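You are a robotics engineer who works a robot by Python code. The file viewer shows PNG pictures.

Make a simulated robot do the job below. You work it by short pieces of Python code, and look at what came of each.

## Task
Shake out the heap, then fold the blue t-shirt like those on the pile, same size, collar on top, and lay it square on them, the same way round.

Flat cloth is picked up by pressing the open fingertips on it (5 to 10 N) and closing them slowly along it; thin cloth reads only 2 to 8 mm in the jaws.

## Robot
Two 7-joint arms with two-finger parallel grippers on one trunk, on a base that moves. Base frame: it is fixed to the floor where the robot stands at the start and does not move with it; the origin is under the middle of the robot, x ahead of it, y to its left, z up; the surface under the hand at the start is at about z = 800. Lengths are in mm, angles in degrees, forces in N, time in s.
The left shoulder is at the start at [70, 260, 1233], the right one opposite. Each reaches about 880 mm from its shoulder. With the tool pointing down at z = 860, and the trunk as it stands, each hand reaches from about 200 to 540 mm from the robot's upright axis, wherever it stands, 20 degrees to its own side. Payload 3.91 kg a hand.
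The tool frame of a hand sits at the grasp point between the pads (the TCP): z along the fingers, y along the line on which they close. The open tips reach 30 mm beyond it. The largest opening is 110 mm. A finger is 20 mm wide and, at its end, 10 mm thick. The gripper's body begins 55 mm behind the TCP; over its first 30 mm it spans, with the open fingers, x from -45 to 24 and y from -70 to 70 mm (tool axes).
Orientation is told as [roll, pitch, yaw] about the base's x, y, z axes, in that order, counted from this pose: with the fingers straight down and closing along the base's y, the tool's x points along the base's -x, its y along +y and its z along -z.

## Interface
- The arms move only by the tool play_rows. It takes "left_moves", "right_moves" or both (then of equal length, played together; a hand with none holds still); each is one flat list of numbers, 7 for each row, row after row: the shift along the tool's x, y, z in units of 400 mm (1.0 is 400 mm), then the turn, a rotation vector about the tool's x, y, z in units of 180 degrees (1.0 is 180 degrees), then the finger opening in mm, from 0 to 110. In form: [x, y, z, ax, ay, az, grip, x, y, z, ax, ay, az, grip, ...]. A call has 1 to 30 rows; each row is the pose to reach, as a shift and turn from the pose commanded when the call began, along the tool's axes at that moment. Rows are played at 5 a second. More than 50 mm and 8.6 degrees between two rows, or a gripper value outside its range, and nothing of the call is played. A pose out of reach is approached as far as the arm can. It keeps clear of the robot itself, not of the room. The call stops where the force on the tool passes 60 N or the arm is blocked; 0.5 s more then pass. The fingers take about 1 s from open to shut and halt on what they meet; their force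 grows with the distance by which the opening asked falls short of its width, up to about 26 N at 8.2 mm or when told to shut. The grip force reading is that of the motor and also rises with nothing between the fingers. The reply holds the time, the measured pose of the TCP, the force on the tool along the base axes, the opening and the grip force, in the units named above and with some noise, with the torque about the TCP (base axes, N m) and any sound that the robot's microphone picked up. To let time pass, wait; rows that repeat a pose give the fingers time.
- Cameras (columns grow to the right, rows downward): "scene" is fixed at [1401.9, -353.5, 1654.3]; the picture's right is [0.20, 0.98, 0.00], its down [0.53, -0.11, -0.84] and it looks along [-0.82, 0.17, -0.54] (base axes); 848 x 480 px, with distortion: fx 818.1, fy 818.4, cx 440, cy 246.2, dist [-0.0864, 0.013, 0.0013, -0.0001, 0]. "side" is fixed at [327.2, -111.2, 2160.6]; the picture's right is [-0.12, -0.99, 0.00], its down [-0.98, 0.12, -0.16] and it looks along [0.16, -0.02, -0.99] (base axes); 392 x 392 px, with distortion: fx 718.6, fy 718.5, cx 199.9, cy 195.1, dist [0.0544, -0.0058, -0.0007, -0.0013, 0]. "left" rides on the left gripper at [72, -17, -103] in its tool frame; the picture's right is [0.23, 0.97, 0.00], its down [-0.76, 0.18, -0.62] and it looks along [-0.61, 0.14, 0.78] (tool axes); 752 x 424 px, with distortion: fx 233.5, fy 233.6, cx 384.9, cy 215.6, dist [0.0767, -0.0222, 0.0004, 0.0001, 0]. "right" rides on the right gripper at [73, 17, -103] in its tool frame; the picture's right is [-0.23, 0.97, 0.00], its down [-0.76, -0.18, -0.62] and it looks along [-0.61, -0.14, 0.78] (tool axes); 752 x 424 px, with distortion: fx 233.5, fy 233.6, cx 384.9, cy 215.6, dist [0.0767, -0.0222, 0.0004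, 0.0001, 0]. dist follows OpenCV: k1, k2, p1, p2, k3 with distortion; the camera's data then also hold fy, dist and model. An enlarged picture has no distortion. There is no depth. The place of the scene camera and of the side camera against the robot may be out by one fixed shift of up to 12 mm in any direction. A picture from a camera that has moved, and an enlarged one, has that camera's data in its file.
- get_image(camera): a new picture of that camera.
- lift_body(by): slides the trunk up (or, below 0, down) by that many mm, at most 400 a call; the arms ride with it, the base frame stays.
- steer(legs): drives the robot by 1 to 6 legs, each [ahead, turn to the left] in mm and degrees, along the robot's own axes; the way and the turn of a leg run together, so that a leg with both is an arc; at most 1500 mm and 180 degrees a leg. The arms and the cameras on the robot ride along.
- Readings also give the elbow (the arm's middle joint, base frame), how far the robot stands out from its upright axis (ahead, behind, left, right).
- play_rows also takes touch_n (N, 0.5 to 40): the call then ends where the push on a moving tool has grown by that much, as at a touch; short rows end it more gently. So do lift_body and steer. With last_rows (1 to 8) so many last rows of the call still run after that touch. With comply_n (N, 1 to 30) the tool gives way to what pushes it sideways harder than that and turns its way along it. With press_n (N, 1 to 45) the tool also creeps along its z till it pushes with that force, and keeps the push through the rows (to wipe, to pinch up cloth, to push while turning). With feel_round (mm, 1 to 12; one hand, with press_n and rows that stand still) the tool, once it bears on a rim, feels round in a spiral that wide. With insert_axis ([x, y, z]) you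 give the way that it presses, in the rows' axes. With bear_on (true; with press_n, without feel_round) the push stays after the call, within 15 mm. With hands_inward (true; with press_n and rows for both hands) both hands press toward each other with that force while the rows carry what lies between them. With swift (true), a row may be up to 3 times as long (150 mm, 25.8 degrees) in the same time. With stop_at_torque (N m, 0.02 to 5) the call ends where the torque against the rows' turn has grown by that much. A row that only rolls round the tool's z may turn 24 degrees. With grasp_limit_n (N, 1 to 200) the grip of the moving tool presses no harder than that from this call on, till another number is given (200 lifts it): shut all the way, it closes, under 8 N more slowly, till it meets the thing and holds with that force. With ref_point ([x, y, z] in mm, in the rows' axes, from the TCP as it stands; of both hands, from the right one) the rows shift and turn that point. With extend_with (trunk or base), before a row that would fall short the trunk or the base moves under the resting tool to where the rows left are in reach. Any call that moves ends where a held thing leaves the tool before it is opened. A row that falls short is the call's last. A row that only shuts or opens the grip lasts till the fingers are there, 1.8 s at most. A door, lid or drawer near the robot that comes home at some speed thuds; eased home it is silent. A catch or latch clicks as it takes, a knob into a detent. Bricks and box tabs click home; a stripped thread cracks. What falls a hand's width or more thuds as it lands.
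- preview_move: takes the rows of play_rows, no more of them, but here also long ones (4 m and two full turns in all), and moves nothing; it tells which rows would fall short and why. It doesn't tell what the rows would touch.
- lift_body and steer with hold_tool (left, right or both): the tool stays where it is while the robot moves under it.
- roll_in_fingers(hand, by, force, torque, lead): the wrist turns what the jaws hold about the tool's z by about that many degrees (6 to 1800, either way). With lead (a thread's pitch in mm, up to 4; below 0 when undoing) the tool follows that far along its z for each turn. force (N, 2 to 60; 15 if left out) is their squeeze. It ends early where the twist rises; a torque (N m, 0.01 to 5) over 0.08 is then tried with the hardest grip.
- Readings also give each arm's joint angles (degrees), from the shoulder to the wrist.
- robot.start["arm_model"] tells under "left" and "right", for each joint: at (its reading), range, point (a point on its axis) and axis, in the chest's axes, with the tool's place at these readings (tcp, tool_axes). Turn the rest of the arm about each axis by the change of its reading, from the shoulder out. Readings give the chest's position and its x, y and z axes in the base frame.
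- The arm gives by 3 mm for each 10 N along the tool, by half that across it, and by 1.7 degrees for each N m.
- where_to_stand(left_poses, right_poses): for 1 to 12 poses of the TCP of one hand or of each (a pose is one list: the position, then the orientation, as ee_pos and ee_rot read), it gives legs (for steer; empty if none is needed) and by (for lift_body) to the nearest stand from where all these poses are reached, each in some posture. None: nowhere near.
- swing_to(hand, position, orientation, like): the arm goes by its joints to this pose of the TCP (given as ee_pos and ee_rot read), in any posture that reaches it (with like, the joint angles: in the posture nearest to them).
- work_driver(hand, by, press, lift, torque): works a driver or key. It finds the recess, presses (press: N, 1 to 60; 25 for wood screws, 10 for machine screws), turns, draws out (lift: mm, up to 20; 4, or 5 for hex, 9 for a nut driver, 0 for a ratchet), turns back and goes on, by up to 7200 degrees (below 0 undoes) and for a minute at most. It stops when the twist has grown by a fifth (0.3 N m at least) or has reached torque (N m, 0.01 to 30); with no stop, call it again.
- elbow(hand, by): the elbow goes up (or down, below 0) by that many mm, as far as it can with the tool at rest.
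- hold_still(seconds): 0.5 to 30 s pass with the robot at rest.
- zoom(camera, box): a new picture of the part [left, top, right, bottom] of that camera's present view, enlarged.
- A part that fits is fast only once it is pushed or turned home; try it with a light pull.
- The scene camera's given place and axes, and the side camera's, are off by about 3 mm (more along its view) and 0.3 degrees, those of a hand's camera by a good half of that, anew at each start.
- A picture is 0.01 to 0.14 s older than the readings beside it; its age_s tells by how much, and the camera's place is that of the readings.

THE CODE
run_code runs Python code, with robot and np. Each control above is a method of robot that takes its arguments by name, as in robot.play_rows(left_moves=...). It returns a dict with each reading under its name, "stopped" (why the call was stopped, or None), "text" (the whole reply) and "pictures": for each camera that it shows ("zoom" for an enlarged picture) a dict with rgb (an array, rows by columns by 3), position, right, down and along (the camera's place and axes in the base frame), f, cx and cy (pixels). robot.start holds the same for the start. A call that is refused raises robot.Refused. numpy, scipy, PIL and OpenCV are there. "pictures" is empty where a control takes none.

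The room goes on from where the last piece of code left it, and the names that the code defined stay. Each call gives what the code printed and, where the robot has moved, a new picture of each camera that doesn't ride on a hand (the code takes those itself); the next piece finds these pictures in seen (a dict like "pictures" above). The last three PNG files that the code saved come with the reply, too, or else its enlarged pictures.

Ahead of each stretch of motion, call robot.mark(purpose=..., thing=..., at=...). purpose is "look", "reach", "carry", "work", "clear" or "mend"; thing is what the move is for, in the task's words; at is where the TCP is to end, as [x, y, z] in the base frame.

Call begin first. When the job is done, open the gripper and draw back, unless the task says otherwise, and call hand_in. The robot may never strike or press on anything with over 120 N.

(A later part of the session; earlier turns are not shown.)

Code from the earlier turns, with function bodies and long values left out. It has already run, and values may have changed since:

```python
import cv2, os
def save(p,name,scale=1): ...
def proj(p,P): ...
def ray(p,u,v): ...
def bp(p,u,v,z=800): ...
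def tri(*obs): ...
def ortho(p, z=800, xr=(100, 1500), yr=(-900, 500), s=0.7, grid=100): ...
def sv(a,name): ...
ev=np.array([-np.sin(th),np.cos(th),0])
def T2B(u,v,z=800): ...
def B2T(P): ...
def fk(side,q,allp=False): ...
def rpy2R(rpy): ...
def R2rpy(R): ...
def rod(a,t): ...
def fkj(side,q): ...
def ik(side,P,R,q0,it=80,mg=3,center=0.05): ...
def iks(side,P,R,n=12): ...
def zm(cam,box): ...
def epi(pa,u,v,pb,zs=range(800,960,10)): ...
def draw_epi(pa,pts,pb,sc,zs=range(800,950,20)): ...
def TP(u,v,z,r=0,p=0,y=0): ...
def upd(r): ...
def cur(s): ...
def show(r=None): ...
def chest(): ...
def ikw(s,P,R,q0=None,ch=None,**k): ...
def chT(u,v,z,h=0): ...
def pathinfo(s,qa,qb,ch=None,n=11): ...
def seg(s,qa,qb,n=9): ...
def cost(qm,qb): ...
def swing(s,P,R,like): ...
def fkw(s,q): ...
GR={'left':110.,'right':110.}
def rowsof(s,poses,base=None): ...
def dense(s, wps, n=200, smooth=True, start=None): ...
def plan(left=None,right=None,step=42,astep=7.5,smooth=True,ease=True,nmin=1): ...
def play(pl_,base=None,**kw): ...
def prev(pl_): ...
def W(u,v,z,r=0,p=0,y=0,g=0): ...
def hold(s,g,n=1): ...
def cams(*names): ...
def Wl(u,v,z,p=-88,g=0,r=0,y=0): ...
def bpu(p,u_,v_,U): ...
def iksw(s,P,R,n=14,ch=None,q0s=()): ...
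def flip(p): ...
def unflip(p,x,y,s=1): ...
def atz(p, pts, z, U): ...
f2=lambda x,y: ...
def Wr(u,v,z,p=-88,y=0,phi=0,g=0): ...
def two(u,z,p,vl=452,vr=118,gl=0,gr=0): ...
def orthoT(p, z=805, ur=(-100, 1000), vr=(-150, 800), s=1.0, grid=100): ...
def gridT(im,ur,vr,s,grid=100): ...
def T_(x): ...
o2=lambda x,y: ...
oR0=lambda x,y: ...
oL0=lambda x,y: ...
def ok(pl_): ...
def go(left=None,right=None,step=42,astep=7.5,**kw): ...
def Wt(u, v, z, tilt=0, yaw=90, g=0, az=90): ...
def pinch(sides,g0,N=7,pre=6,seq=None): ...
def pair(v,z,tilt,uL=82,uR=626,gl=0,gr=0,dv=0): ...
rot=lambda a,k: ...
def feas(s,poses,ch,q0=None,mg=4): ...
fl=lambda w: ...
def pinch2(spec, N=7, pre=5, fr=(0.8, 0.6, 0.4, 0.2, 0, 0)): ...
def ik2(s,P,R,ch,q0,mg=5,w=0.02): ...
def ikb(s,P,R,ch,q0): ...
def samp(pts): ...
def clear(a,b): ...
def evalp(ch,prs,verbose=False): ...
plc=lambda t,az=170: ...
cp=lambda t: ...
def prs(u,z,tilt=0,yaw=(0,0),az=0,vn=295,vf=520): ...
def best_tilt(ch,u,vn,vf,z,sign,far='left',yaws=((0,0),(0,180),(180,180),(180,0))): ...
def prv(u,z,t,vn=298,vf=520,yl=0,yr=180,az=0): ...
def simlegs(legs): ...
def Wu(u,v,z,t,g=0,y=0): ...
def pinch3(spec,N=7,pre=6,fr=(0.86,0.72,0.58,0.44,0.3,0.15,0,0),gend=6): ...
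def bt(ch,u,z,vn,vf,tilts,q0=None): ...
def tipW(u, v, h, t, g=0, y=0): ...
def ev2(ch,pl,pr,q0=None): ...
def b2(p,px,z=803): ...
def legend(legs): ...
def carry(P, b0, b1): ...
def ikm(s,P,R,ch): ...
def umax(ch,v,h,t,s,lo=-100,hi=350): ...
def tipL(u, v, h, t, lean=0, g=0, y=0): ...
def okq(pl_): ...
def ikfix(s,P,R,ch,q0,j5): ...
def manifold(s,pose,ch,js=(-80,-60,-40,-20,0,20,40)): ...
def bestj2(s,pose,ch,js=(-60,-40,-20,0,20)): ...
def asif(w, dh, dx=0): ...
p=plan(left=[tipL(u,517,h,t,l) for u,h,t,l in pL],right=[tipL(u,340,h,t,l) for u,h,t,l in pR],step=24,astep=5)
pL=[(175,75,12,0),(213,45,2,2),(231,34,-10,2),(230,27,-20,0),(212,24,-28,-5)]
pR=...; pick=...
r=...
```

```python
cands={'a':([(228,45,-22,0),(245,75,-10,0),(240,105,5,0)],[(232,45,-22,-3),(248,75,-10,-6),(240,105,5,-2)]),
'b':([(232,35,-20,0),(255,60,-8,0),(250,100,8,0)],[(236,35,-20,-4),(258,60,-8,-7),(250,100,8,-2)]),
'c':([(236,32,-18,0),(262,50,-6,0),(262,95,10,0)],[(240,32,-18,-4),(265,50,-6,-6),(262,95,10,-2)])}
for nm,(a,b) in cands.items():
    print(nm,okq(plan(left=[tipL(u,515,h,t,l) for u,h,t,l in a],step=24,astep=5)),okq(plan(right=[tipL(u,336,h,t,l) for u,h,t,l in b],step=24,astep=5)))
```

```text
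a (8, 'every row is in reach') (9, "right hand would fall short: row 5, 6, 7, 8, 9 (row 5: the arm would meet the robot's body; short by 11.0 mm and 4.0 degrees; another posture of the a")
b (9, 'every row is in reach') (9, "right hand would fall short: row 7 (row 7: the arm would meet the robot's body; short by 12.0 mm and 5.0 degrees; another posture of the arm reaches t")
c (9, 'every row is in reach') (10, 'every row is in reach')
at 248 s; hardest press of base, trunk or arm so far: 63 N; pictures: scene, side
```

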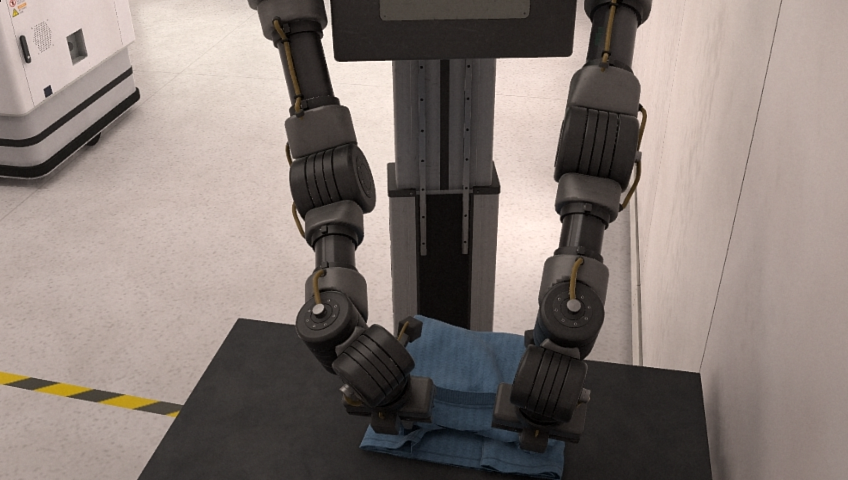

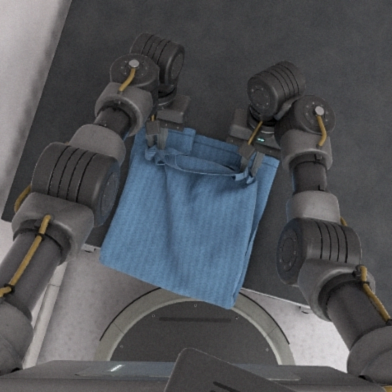

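```python
robot.mark(purpose="clear",thing="blue t-shirt: let go of the shoulder corners",at=list(T2B(257,425,925)))
r=upd(robot.play_rows(left_moves=[0,0,0,0,0,0,46],right_moves=[0,0,0,0,0,0,46]));GR['left']=GR['right']=46
c0=cams('left','right')
a,b=cands['c']
r=go(left=[tipL(u,515,h,t,l,46) for u,h,t,l in a],right=[tipL(u,336,h,t,l,46) for u,h,t,l in b],step=26,astep=5.5)
cl,cr,sd=cams('left','right','side')
sv(np.vstack([np.hstack([flip(c0[0]),flip(c0[1])]),np.hstack([flip(cl),flip(cr)])]),'b.png')
sv(orthoT(sd,812,(-200,600),(100,700),1.3,50),'c.png')
z1=robot.zoom(camera='scene',box=[330,280,610,480])['pictures']['zoom'];save(z1,'a.png',1.0)
```

```text
9 rows: every row is in reach
stopped: None t 251.3
left T [256.6 515.8 924.4] rpy [ -0.1 -10.   -0.1] F [-0.2  0.  -0.2] w 45.6 gf 0.2 q [ 21.8  -7.7 -16.3  80.  -25.3 -93.3  28.7] el [ -75.1  568.4 1073. ]
right T [256.9 336.6 924.7] rpy [ -2.  -10.    0.1] F [0.5 0.1 0.7] w 46.1 gf 0.0 q [  17.    -5.8  -14.    88.5  -42.8 -101.7   70.9] el [  -0.6  158.4 1059. ]
base [-256.7  316.7] 14.2 chest z 1408.9 out [580.0, 280.0, 320.0, 320.0]
["left joints allow a turn about the tool's z of: [260.0, -170.0]", "right joints allow a turn about the tool's z of: [180.0, -50.0]", 'hardest press of base, trunk or arm so far: 63 N', 'stops so far: 4']
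at 251 s; hardest press of base, trunk or arm so far: 63 N; pictures: scene, side, b.png, c.png, a.png
```

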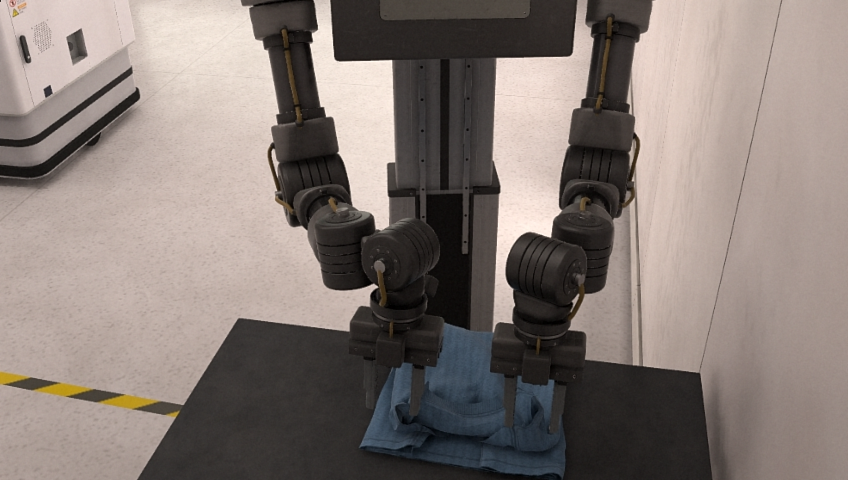

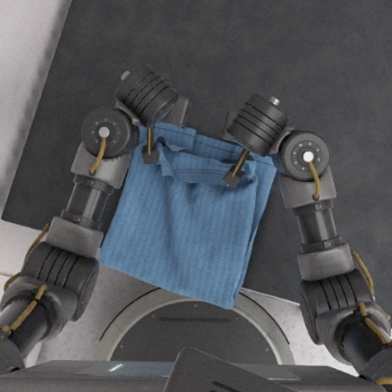

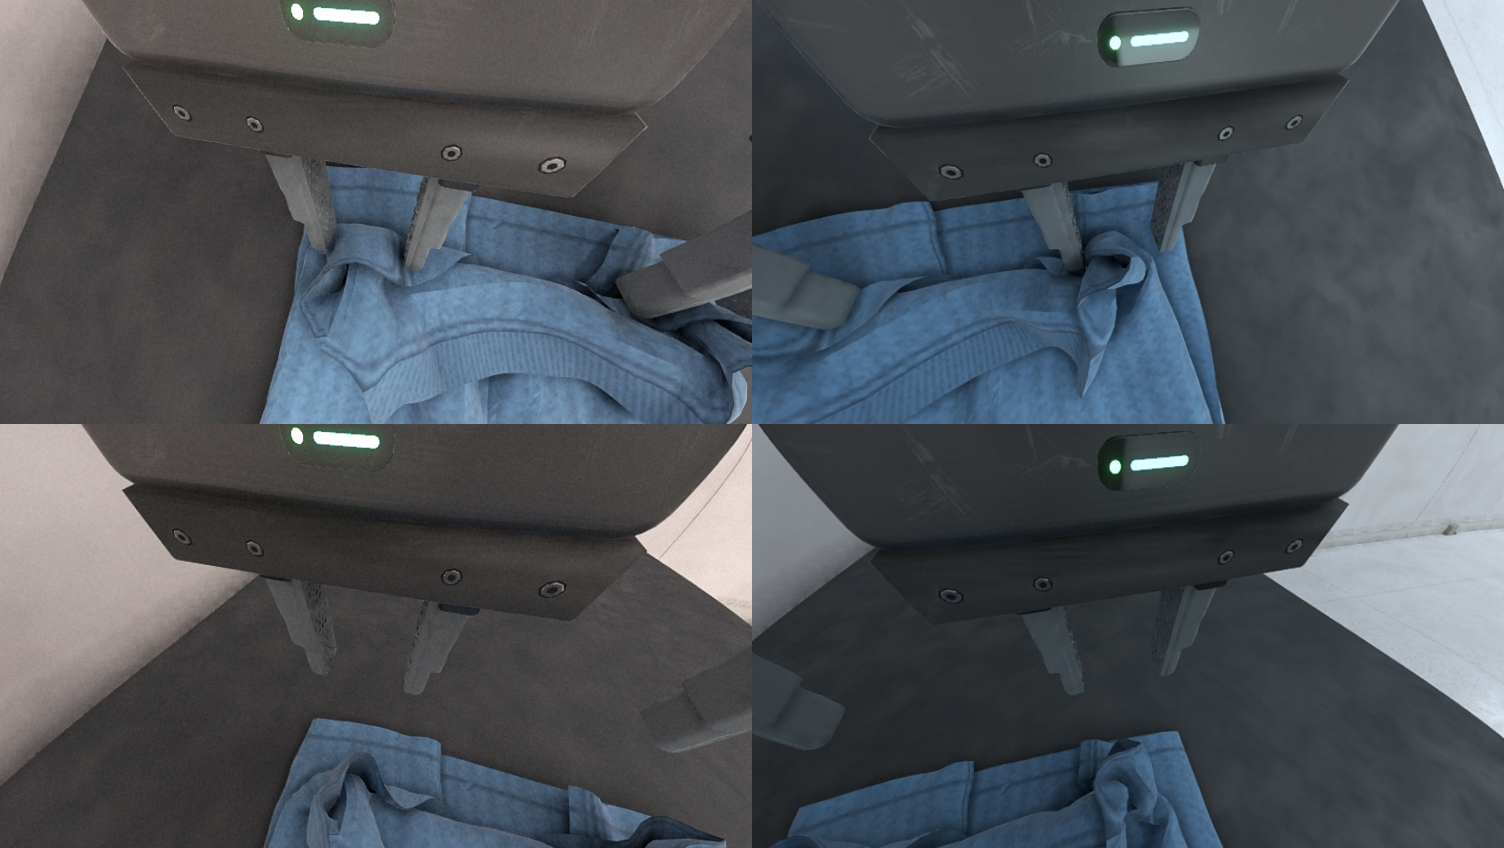

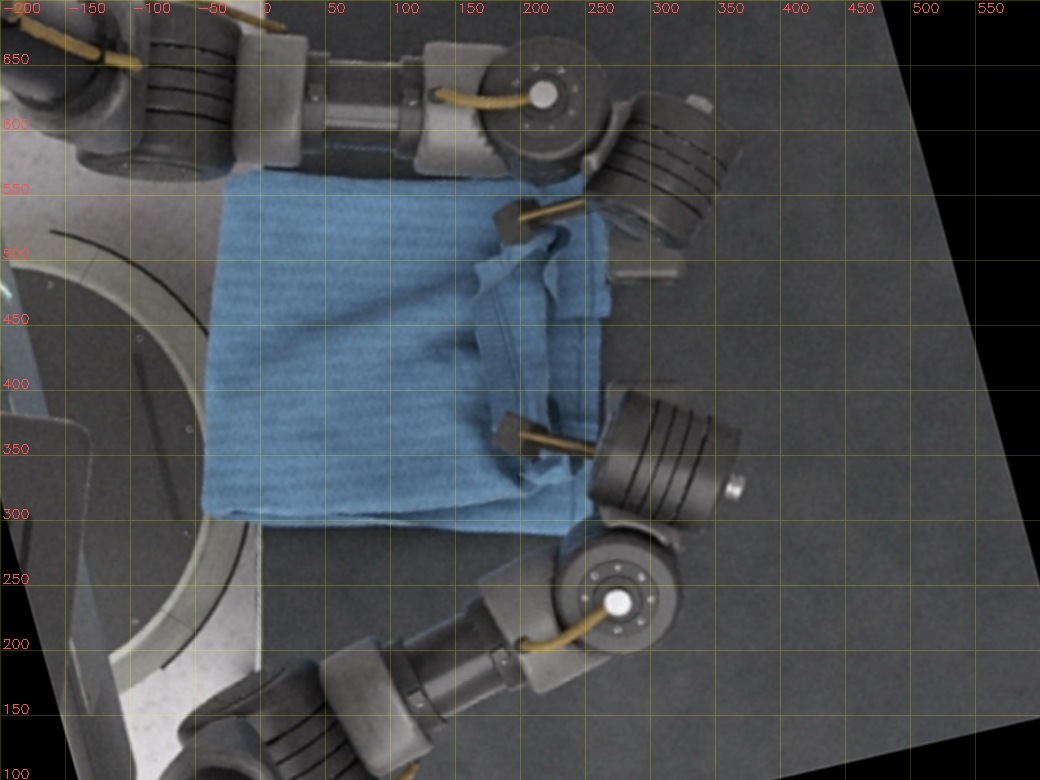

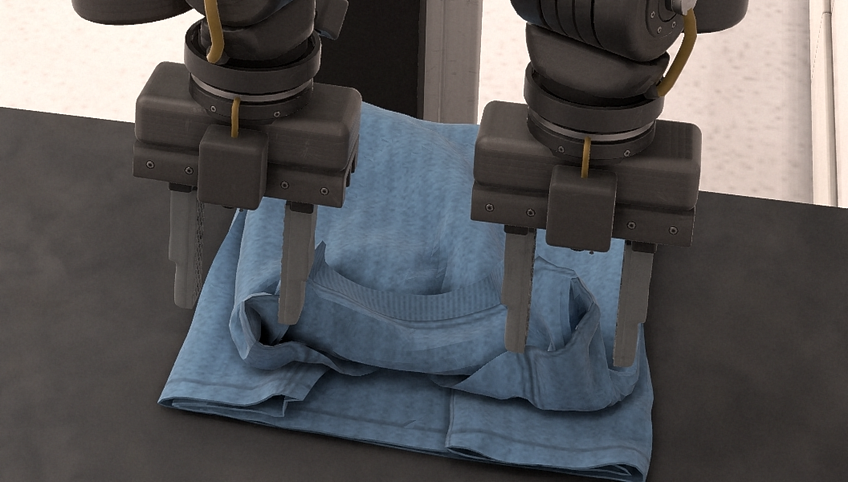

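```python
z2=robot.zoom(camera='side',box=[120,110,280,220])['pictures']['zoom'];save(z2,'a.png',1.0);print(z2['rgb'].shape)
def crop(p,box,s=3,fl=False):
    a=p['rgb'];x0,y0,x1,y1=box
    im=cv2.resize(np.ascontiguousarray(a[y0:y1,x0:x1]).astype(np.uint8),None,fx=s,fy=s,interpolation=cv2.INTER_CUBIC)
    for x in range((x0//20+1)*20,x1,20):
        cv2.line(im,(int((x-x0+.5)*s),0),(int((x-x0+.5)*s),8),(255,255,0),1);cv2.putText(im,str(x),(int((x-x0)*s)-10,20),0,0.35,(255,255,0),1)
    for y in range((y0//20+1)*20,y1,20):
        cv2.line(im,(0,int((y-y0+.5)*s)),(8,int((y-y0+.5)*s)),(255,255,0),1);cv2.putText(im,str(y),(10,int((y-y0)*s)+4),0,0.35,(255,255,0),1)
    return im
sv(np.vstack([crop(c0[0],(0,0,500,220),3),crop(c0[1],(252,0,752,220),3)]),'b.png')
```

```text
(392, 392, 3)
at 251 s; hardest press of base, trunk or arm so far: 63 N; pictures: a.png, b.png
```

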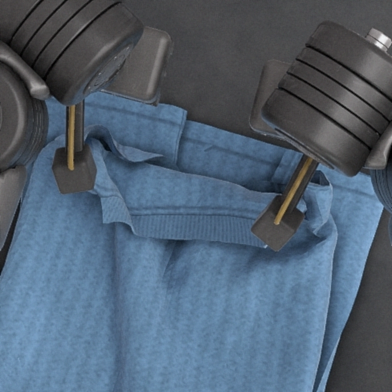

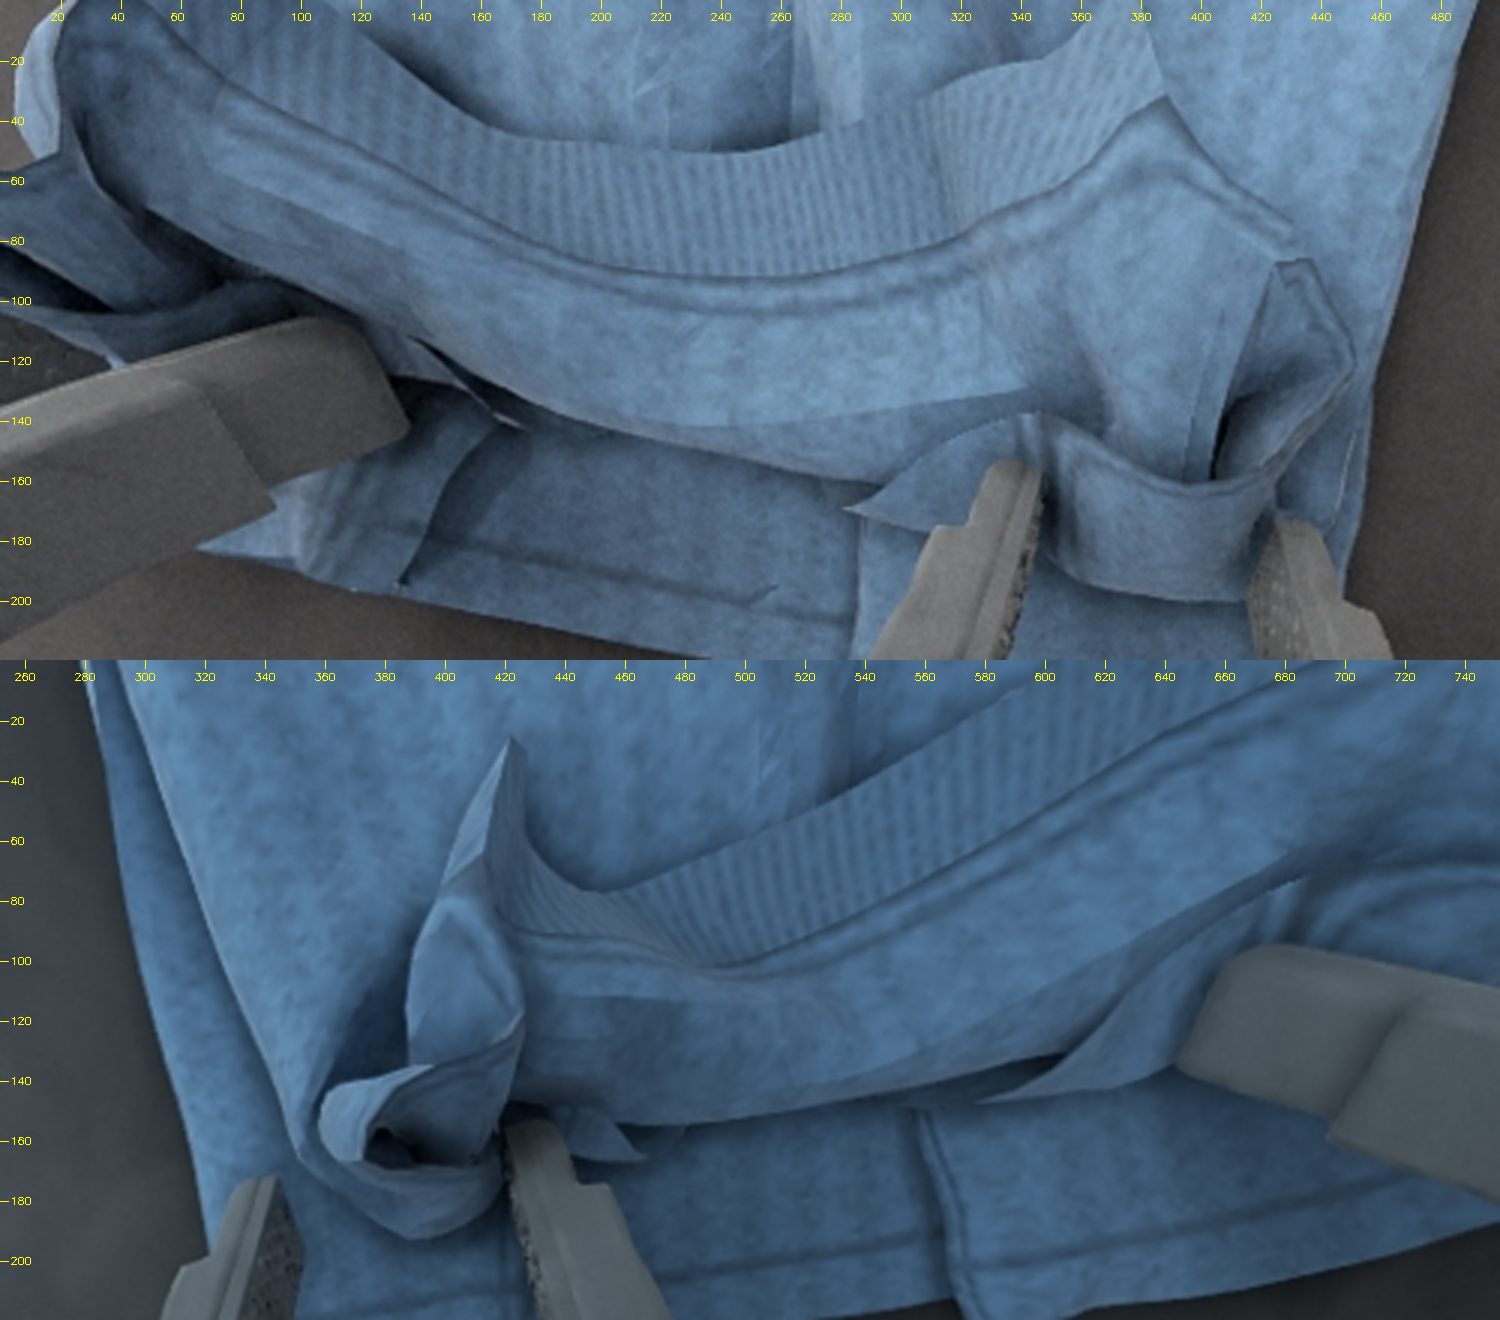

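```python
def t_(name,*obs):
    X,e=tri(*obs);print(name,B2T(X).round(),e)
t_('R tip',(c0[1],422,26),(z1,320,242))
t_('L tip',(z2,103,223),(z1,538,257))
t_('L tip2',(c0[0],381,3),(z2,103,223))
t_('L seam',(c0[0],388,32),(z2,102,197))
t_('L sleeve pt',(c0[0],282,169),(z2,164,156),(z1,432,385))
t_('hem flap corner',(z1,450,447),(z2,187,110))
# collar edge: for side-view points find the height at which they fall on the edge seen by the scene camera
edge=np.array([(335,272),(360,285),(400,292),(450,293),(480,288),(500,280)])
for px in[(140,237),(175,240),(210,240),(245,245)]:
    best=None
    for z in np.arange(805,900,1.):
        X=bp(z2,*px,z);q=proj(z1,X);d=abs(q[1]-np.interp(q[0],edge[:,0],edge[:,1]))
        if best is None or d<best[0]:best=(d,B2T(X).round(),q.round())
    print(px,best)
for z in(815,825,835,845):
    print(z,[B2T(bp(z2,*p,z)).round()[:2] for p in[(175,240),(200,176),(100,140),(320,190),(165,275)]])
```

```text
R tip [162. 364. 867.] [3.6, 3.6]
L tip [154. 490. 866.] [0.1, 0.1]
L tip2 [152. 495. 873.] [5.6, 5.6]
L seam [168. 500. 888.] [6.1, 6.1]
L sleeve pt [224. 451. 825.] [2.7, 12.1, 12.7]
hem flap corner [267. 455. 820.] [0.7, 0.7]
(140, 237) (np.float64(0.3551863877329424), array([156., 462., 841.]), array([490., 284.]))
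(175, 240) (np.float64(0.4274635643548095), array([162., 436., 835.]), array([445., 292.]))
(210, 240) (np.float64(0.28638976699136265), array([168., 411., 837.]), array([400., 292.]))
(245, 245) (np.float64(0.6161618815618226), array([171., 384., 842.]), array([355., 283.]))
815 [array([165., 438.]), array([219., 432.]), array([226., 516.]), array([233., 339.]), array([136., 438.])]
825 [array([163., 437.]), array([217., 432.]), array([224., 514.]), array([231., 339.]), array([135., 437.])]
835 [array([162., 436.]), array([215., 431.]), array([222., 513.]), array([229., 339.]), array([133., 437.])]
845 [array([160., 436.]), array([213., 431.]), array([220., 512.]), array([226., 339.]), array([132., 436.])]
at 251 s; hardest press of base, trunk or arm so far: 63 N; pictures: none, as the robot has not moved
```

```python
path=[(190,102,15,30),(130,92,20,20),(116,60,20,20),(122,35,20,20)]
path2=[(165,33,18,20),(205,31,15,20),(245,25,10,20),(292,22,6,20),(305,55,6,20)]
pp=plan(left=[tipL(u,507,h,t,0,g) for u,h,t,g in path+path2],right=[tipL(u,349,h,t,0,g) for u,h,t,g in path+path2],step=30,astep=6)
if ok(pp):
    robot.mark(purpose="mend",thing="blue t-shirt: stroke the curled collar end flat",at=list(T2B(303,428,885)))
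    r=go(left=[tipL(u,507,h,t,0,g) for u,h,t,g in path],right=[tipL(u,349,h,t,0,g) for u,h,t,g in path],step=38,astep=6)
    cl,cr=cams('left','right')
    sv(np.hstack([flip(cl),flip(cr)]),'b.png')
    z1=robot.zoom(camera='scene',box=[330,280,610,480])['pictures']['zoom'];save(z1,'a.png',1.0)
```

```text
15 rows: every row is in reach
7 rows: every row is in reach
stopped: None t 253.1
left T [111.4 506.3 863.2] rpy [  0.3 -19.9  -0. ] F [-1.3 -0.4 -0.1] w 20.5 gf 0.0 q [  4.5  13.3 -39.7 102.7 -20.6 -79.1  48.6] el [-216.5  664.3 1039. ]
right T [110.7 349.  863.3] rpy [ -0.1 -20.1  -0. ] F [0.3 0.2 1.1] w 20.0 gf 0.2 q [ 13.7  11.  -55.3  99.5 -44.5 -91.8 113.9] el [  -9.6   60.9 1047. ]
base [-256.8  316.7] 14.2 chest z 1408.3 out [430.0, 280.0, 400.0, 380.0]
["left joints allow a turn about the tool's z of: [340.0, -170.0]", "right joints allow a turn about the tool's z of: [150.0, -310.0]", 'hardest press of base, trunk or arm so far: 63 N', 'stops so far: 4']
at 253 s; hardest press of base, trunk or arm so far: 63 N; pictures: scene, side, b.png, a.png
```

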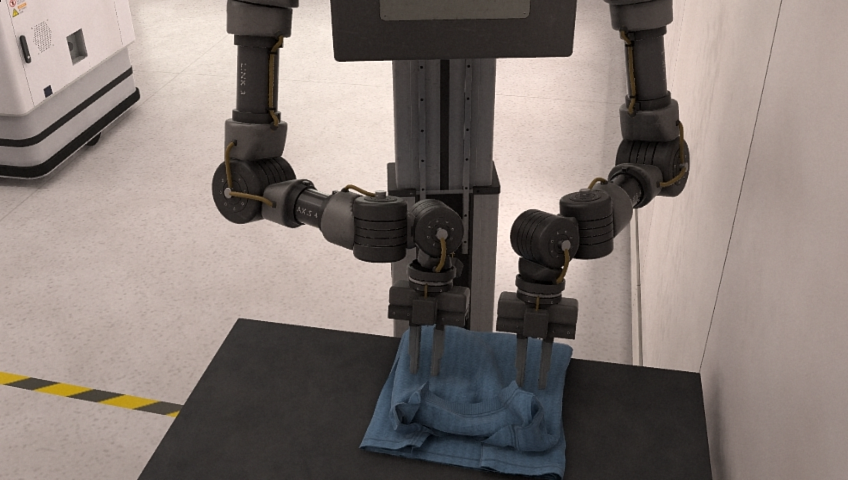

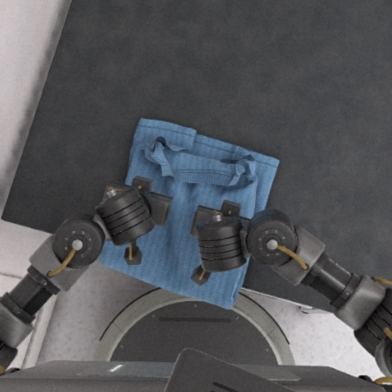

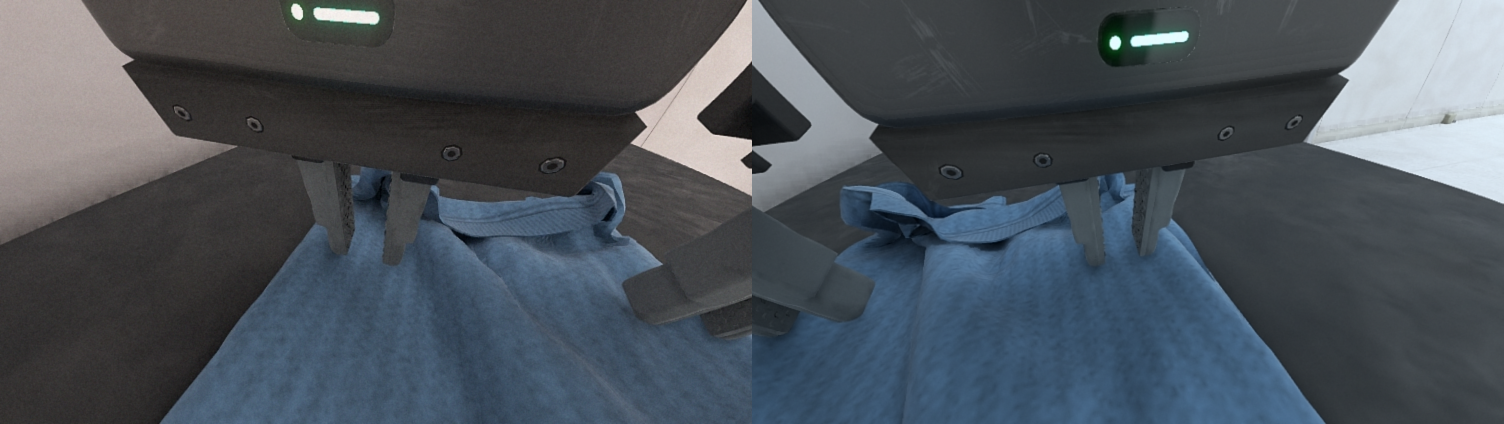

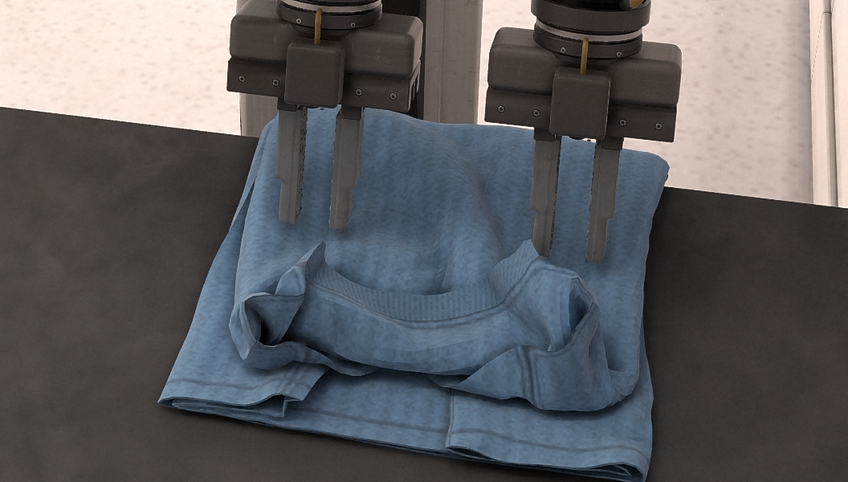

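```python
path2=[(165,37,18,20),(205,34,15,20),(245,28,10,20),(290,24,6,20),(308,50,6,20)]
r=go(left=[tipL(u,507,h,t,0,g) for u,h,t,g in path2],right=[tipL(u,349,h,t,0,g) for u,h,t,g in path2],step=20,astep=6)
cl,cr,sd=cams('left','right','side')
sv(np.hstack([flip(cl),flip(cr)]),'b.png')
sv(orthoT(sd,815,(-200,600),(100,700),1.3,50),'c.png')
z1=robot.zoom(camera='scene',box=[330,280,610,480])['pictures']['zoom'];save(z1,'a.png',1.0)
```

```text
12 rows: every row is in reach
stopped: None t 256.9
left T [304.1 507.  879.5] rpy [-0.1 -6.1 -0.1] F [-0.1 -0.2 -0.1] w 20.5 gf 0.0 q [ 34.5  -8.2 -21.2  52.2 -28.  -79.9  35.9] el [  -7.4  579.7 1118. ]
right T [305.7 350.  880.4] rpy [ 0.1 -5.9  0.1] F [-0.2  0.2  0.7] w 20.0 gf 0.2 q [ 30.5  -1.9 -18.1  62.5 -56.8 -84.6  88. ] el [  80.4  155.6 1098. ]
base [-256.7  316.7] 14.2 chest z 1408.9 out [630.0, 280.0, 320.0, 320.0]
["left joints allow a turn about the tool's z of: [320.0, -70.0]", "right joints allow a turn about the tool's z of: [170.0, -350.0]", 'hardest press of base, trunk or arm so far: 63 N', 'stops so far: 4']
at 257 s; hardest press of base, trunk or arm so far: 63 N; pictures: scene, side, b.png, c.png, a.png
```

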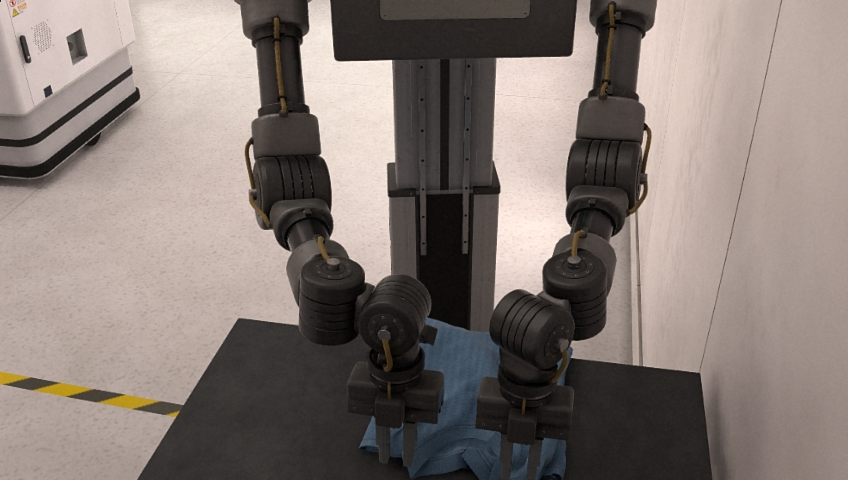

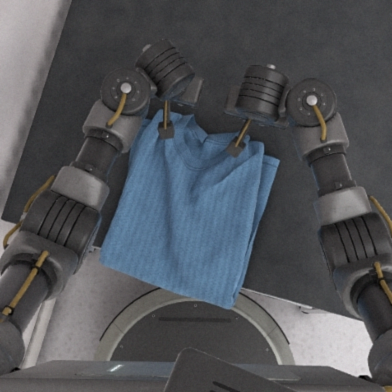

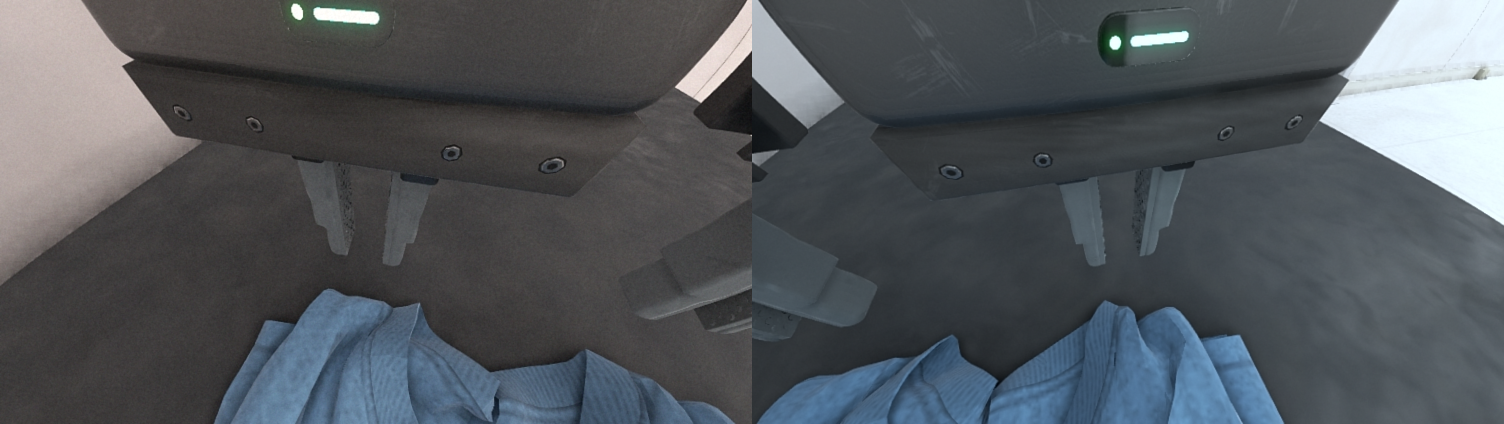

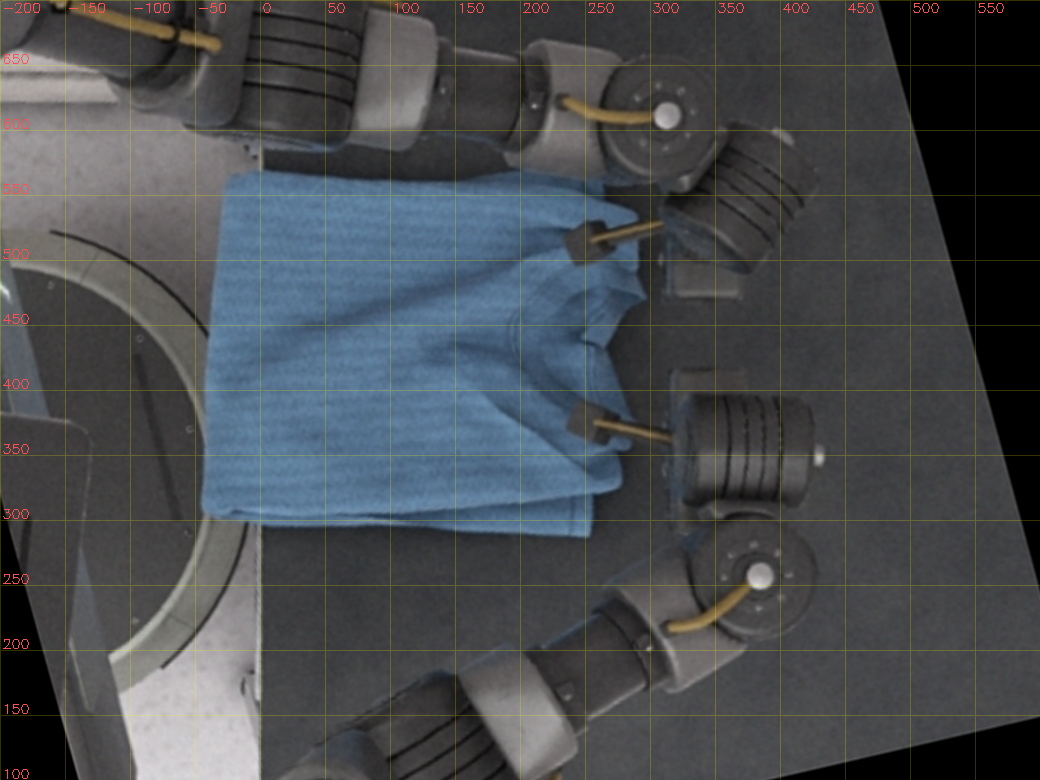

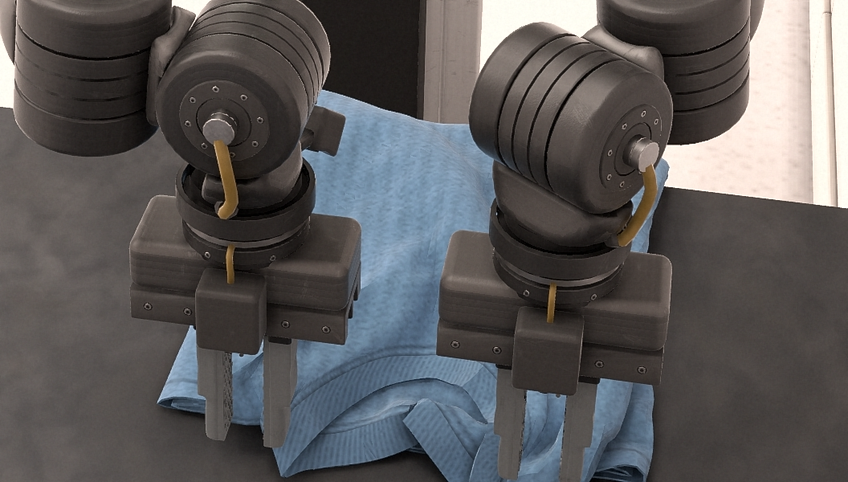

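```python
def cropf(p,box,s=3):
    q=dict(p);q['rgb']=flip(p);return crop(q,box,s)
sv(np.vstack([cropf(cl,(200,270,700,424),3),cropf(cr,(40,270,540,424),3)]),'b.png')
z2=robot.zoom(camera='side',box=[120,95,290,195])['pictures']['zoom'];sv(crop(z2,(0,60,392,330),3),'a.png')
sv(np.hstack([orthoT(cl,820,(180,320),(260,600),3,20),orthoT(cr,820,(180,320),(260,600),3,20),orthoT(z2,820,(180,320),(260,600),3,20)]),'c.png')
```

```text
at 257 s; hardest press of base, trunk or arm so far: 63 N; pictures: b.png, a.png, c.png
```

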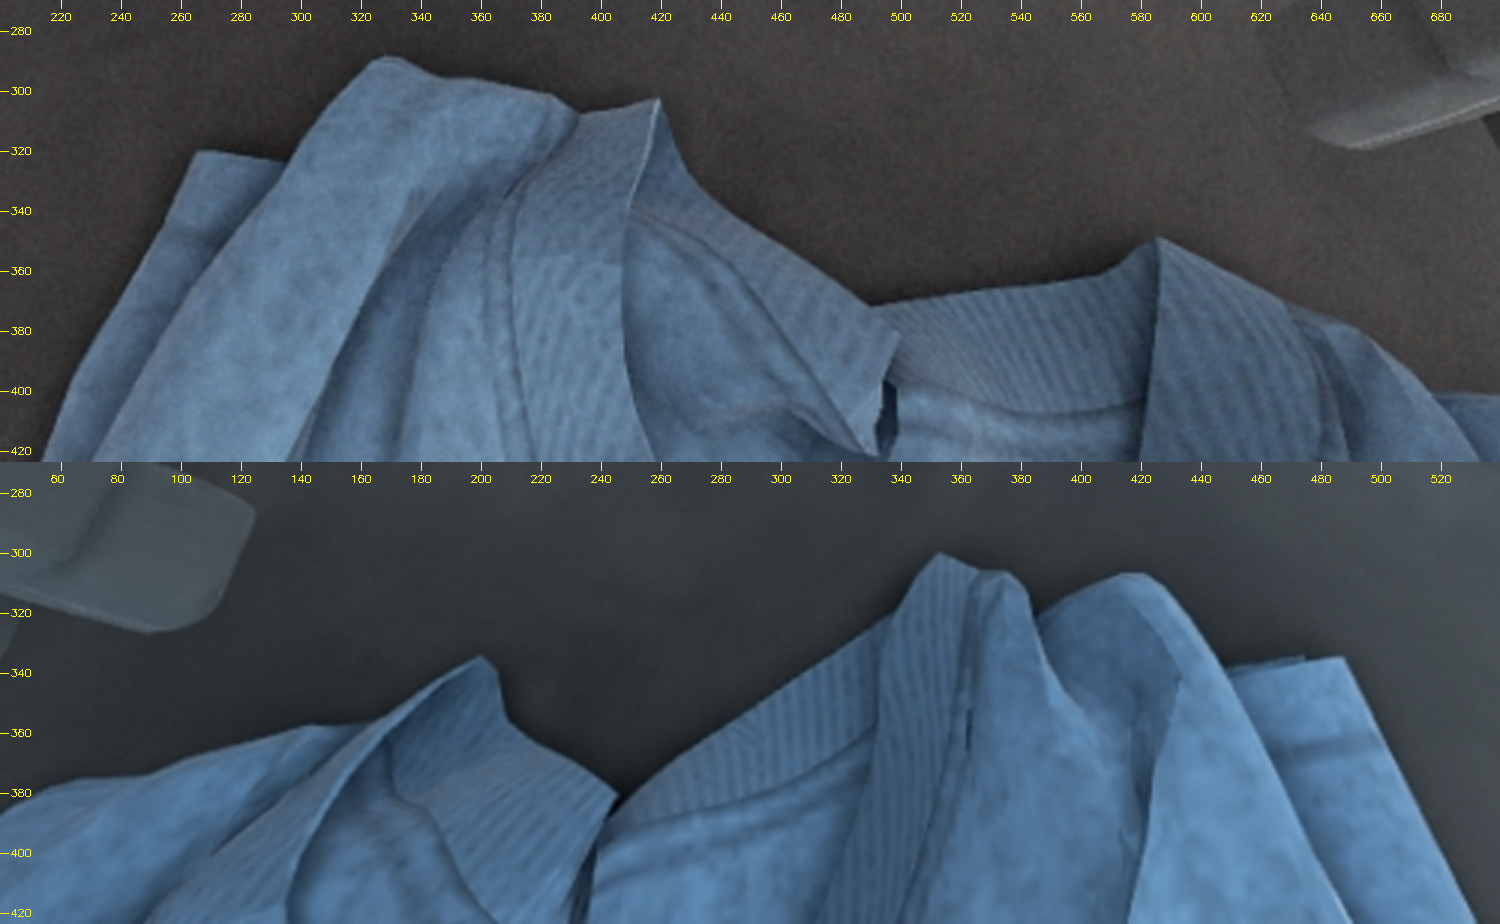

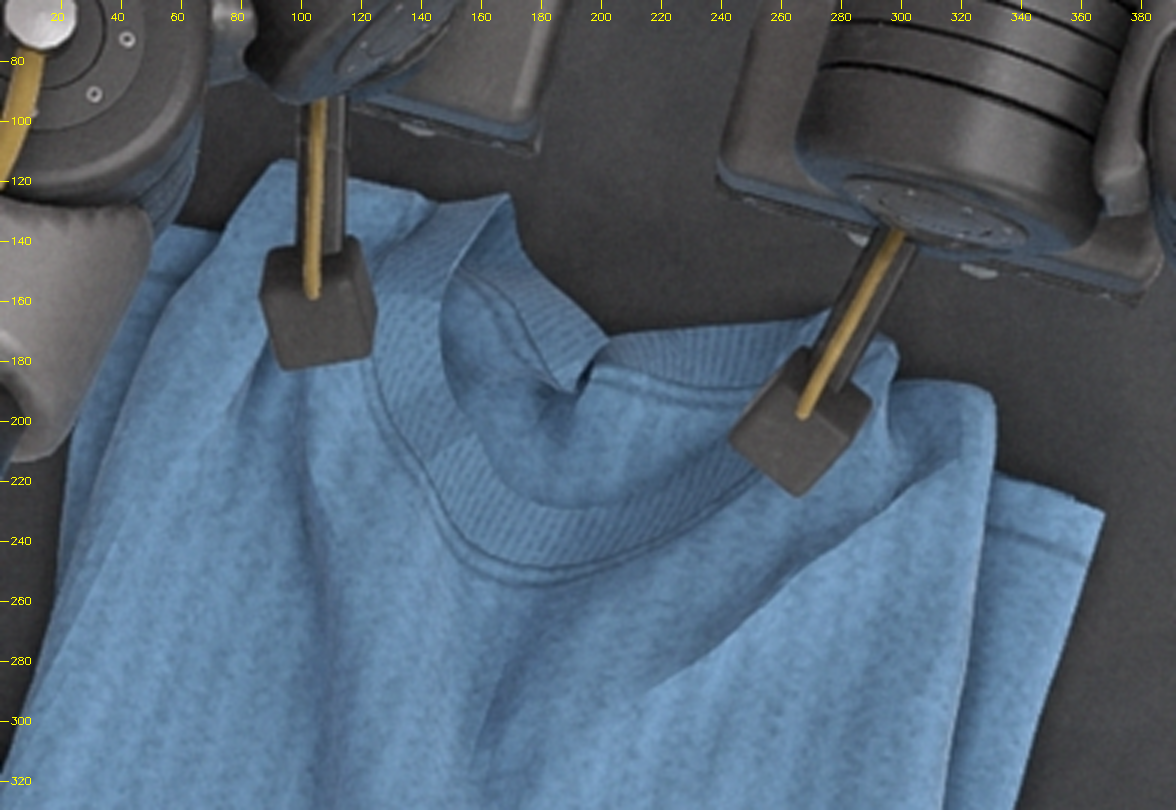

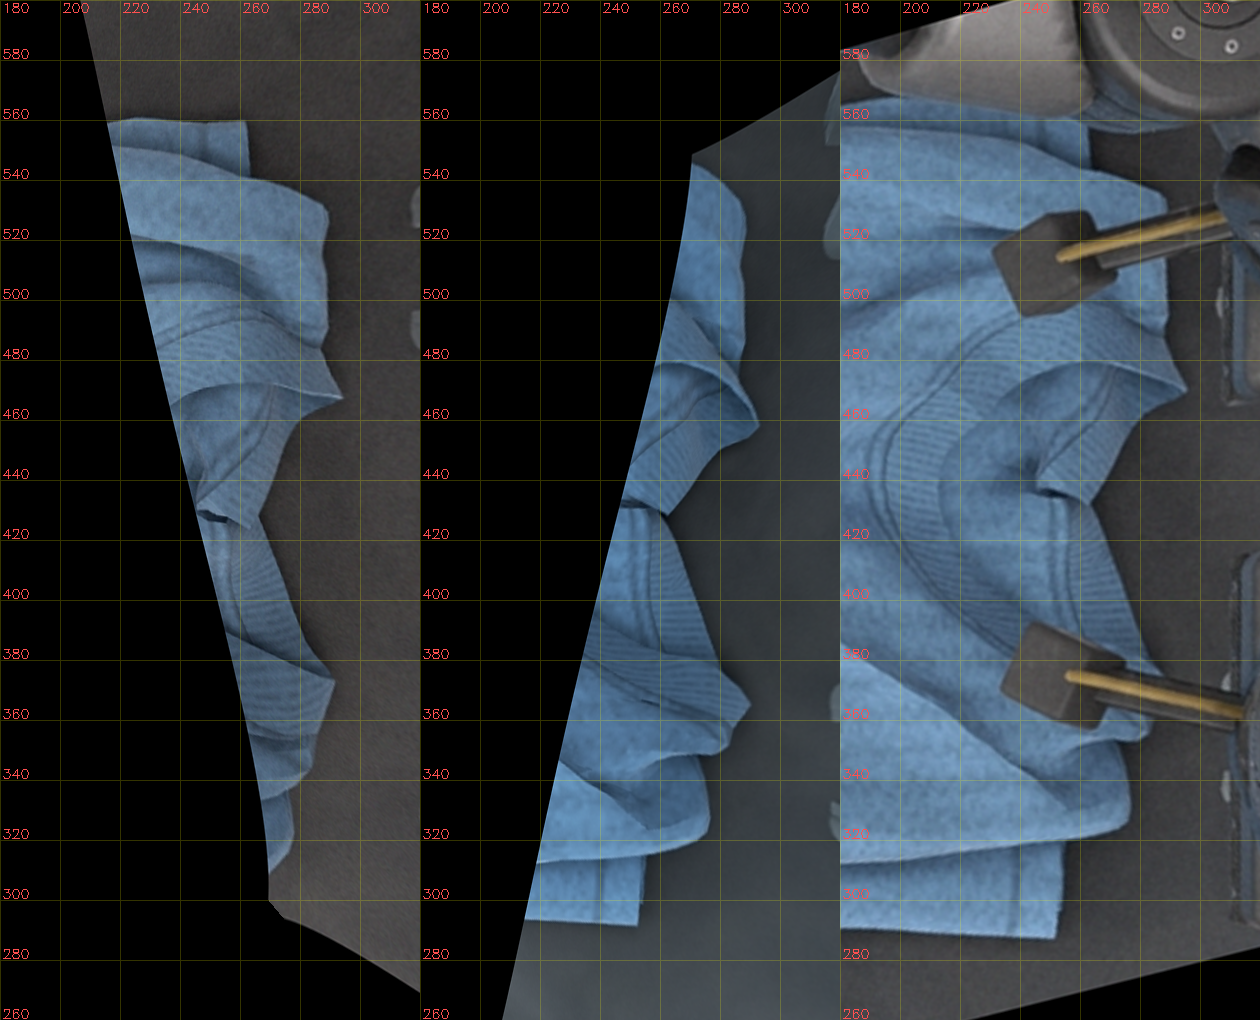

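```python
robot.mark(purpose="work",thing="blue t-shirt: smooth the shoulders out to full width",at=list(T2B(272,425,838)))
r=go(left=[tipL(282,518,46,2,0,0),tipL(277,520,14,0,0,0)],right=[tipL(273,334,48,2,0,0),tipL(266,331,14,0,0,0)],step=22,astep=5)
def slide(spec,N=4,pre=4,n=6,post=1,g=None):
    a={}
    for s,d in spec.items():
        P,R=cur(s);rows=[]
        for f in [0]*pre+list(np.arange(1,n+1)/n)+[1]*post:
            rows+=[*(R.T@d*f/400),0,0,0,GR[s] if g is None else g]
        a[s+'_moves']=[float(x) for x in rows]
    ax=[float(x) for x in R.T@np.array([0,0,-1.])]
    kw={} if ax[2]>0.995 else dict(insert_axis=ax)
    r=upd(robot.play_rows(**a,press_n=N,**kw));show(r);return r
if r and not r['stopped']:
    r=slide({'left':ev*31,'right':-ev*33})
cl,cr,sd=cams('left','right','side')
sv(np.hstack([flip(cl),flip(cr)]),'b.png')
sv(orthoT(sd,815,(-100,400),(200,650),2,50),'c.png')
z1=robot.zoom(camera='scene',box=[330,280,610,480])['pictures']['zoom'];save(z1,'a.png',1.0)
```

```text
5 rows: every row is in reach
stopped: None t 259.2
left T [277.6 519.3 843.7] rpy [-0.2 -0.1  0.3] F [0.1 0.4 0.4] w 0.0 gf 20.3 q [ 34.2  -7.9 -19.7  46.  -27.7 -79.4  34. ] el [  -9.4  582.1 1116. ]
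right T [266.5 330.4 843.2] rpy [ 0.1 -0.3  0.2] F [0.1 0.  0.9] w 0.0 gf 19.9 q [ 26.3  -1.6 -15.2  61.6 -60.6 -84.   88.8] el [  59.5  146.1 1083. ]
base [-256.7  316.7] 14.2 chest z 1408.3 out [620.0, 280.0, 320.0, 320.0]
["left joints allow a turn about the tool's z of: [320.0, -70.0]", "right joints allow a turn about the tool's z of: [160.0, -350.0]", 'hardest press of base, trunk or arm so far: 63 N', 'stops so far: 4']
stopped: None t 261.7
left T [277.8 550.4 838. ] rpy [-0.3 -0.1  0.3] F [-0.3 -1.1  2.4] w 0.0 gf 20.5 q [ 34.6  -5.6 -17.6  44.9 -28.8 -78.   32. ] el [  -9.5  598.3 1116. ]
right T [266.1 297.  837.7] rpy [ 0.2 -0.4  0.2] F [0.  0.6 0.8] w 0.0 gf 20.2 q [ 23.9   0.6 -11.4  64.5 -63.7 -84.3  87.9] el [  50.8  127.4 1075. ]
base [-256.7  316.7] 14.2 chest z 1408.3 out [630.0, 280.0, 320.0, 320.0]
["left joints allow a turn about the tool's z of: [310.0, -100.0]", "right joints allow a turn about the tool's z of: [180.0, -350.0]", 'hardest press of base, trunk or arm so far: 63 N', 'stops so far: 4']
at 262 s; hardest press of base, trunk or arm so far: 63 N; pictures: scene, side, b.png, c.png, a.png
```

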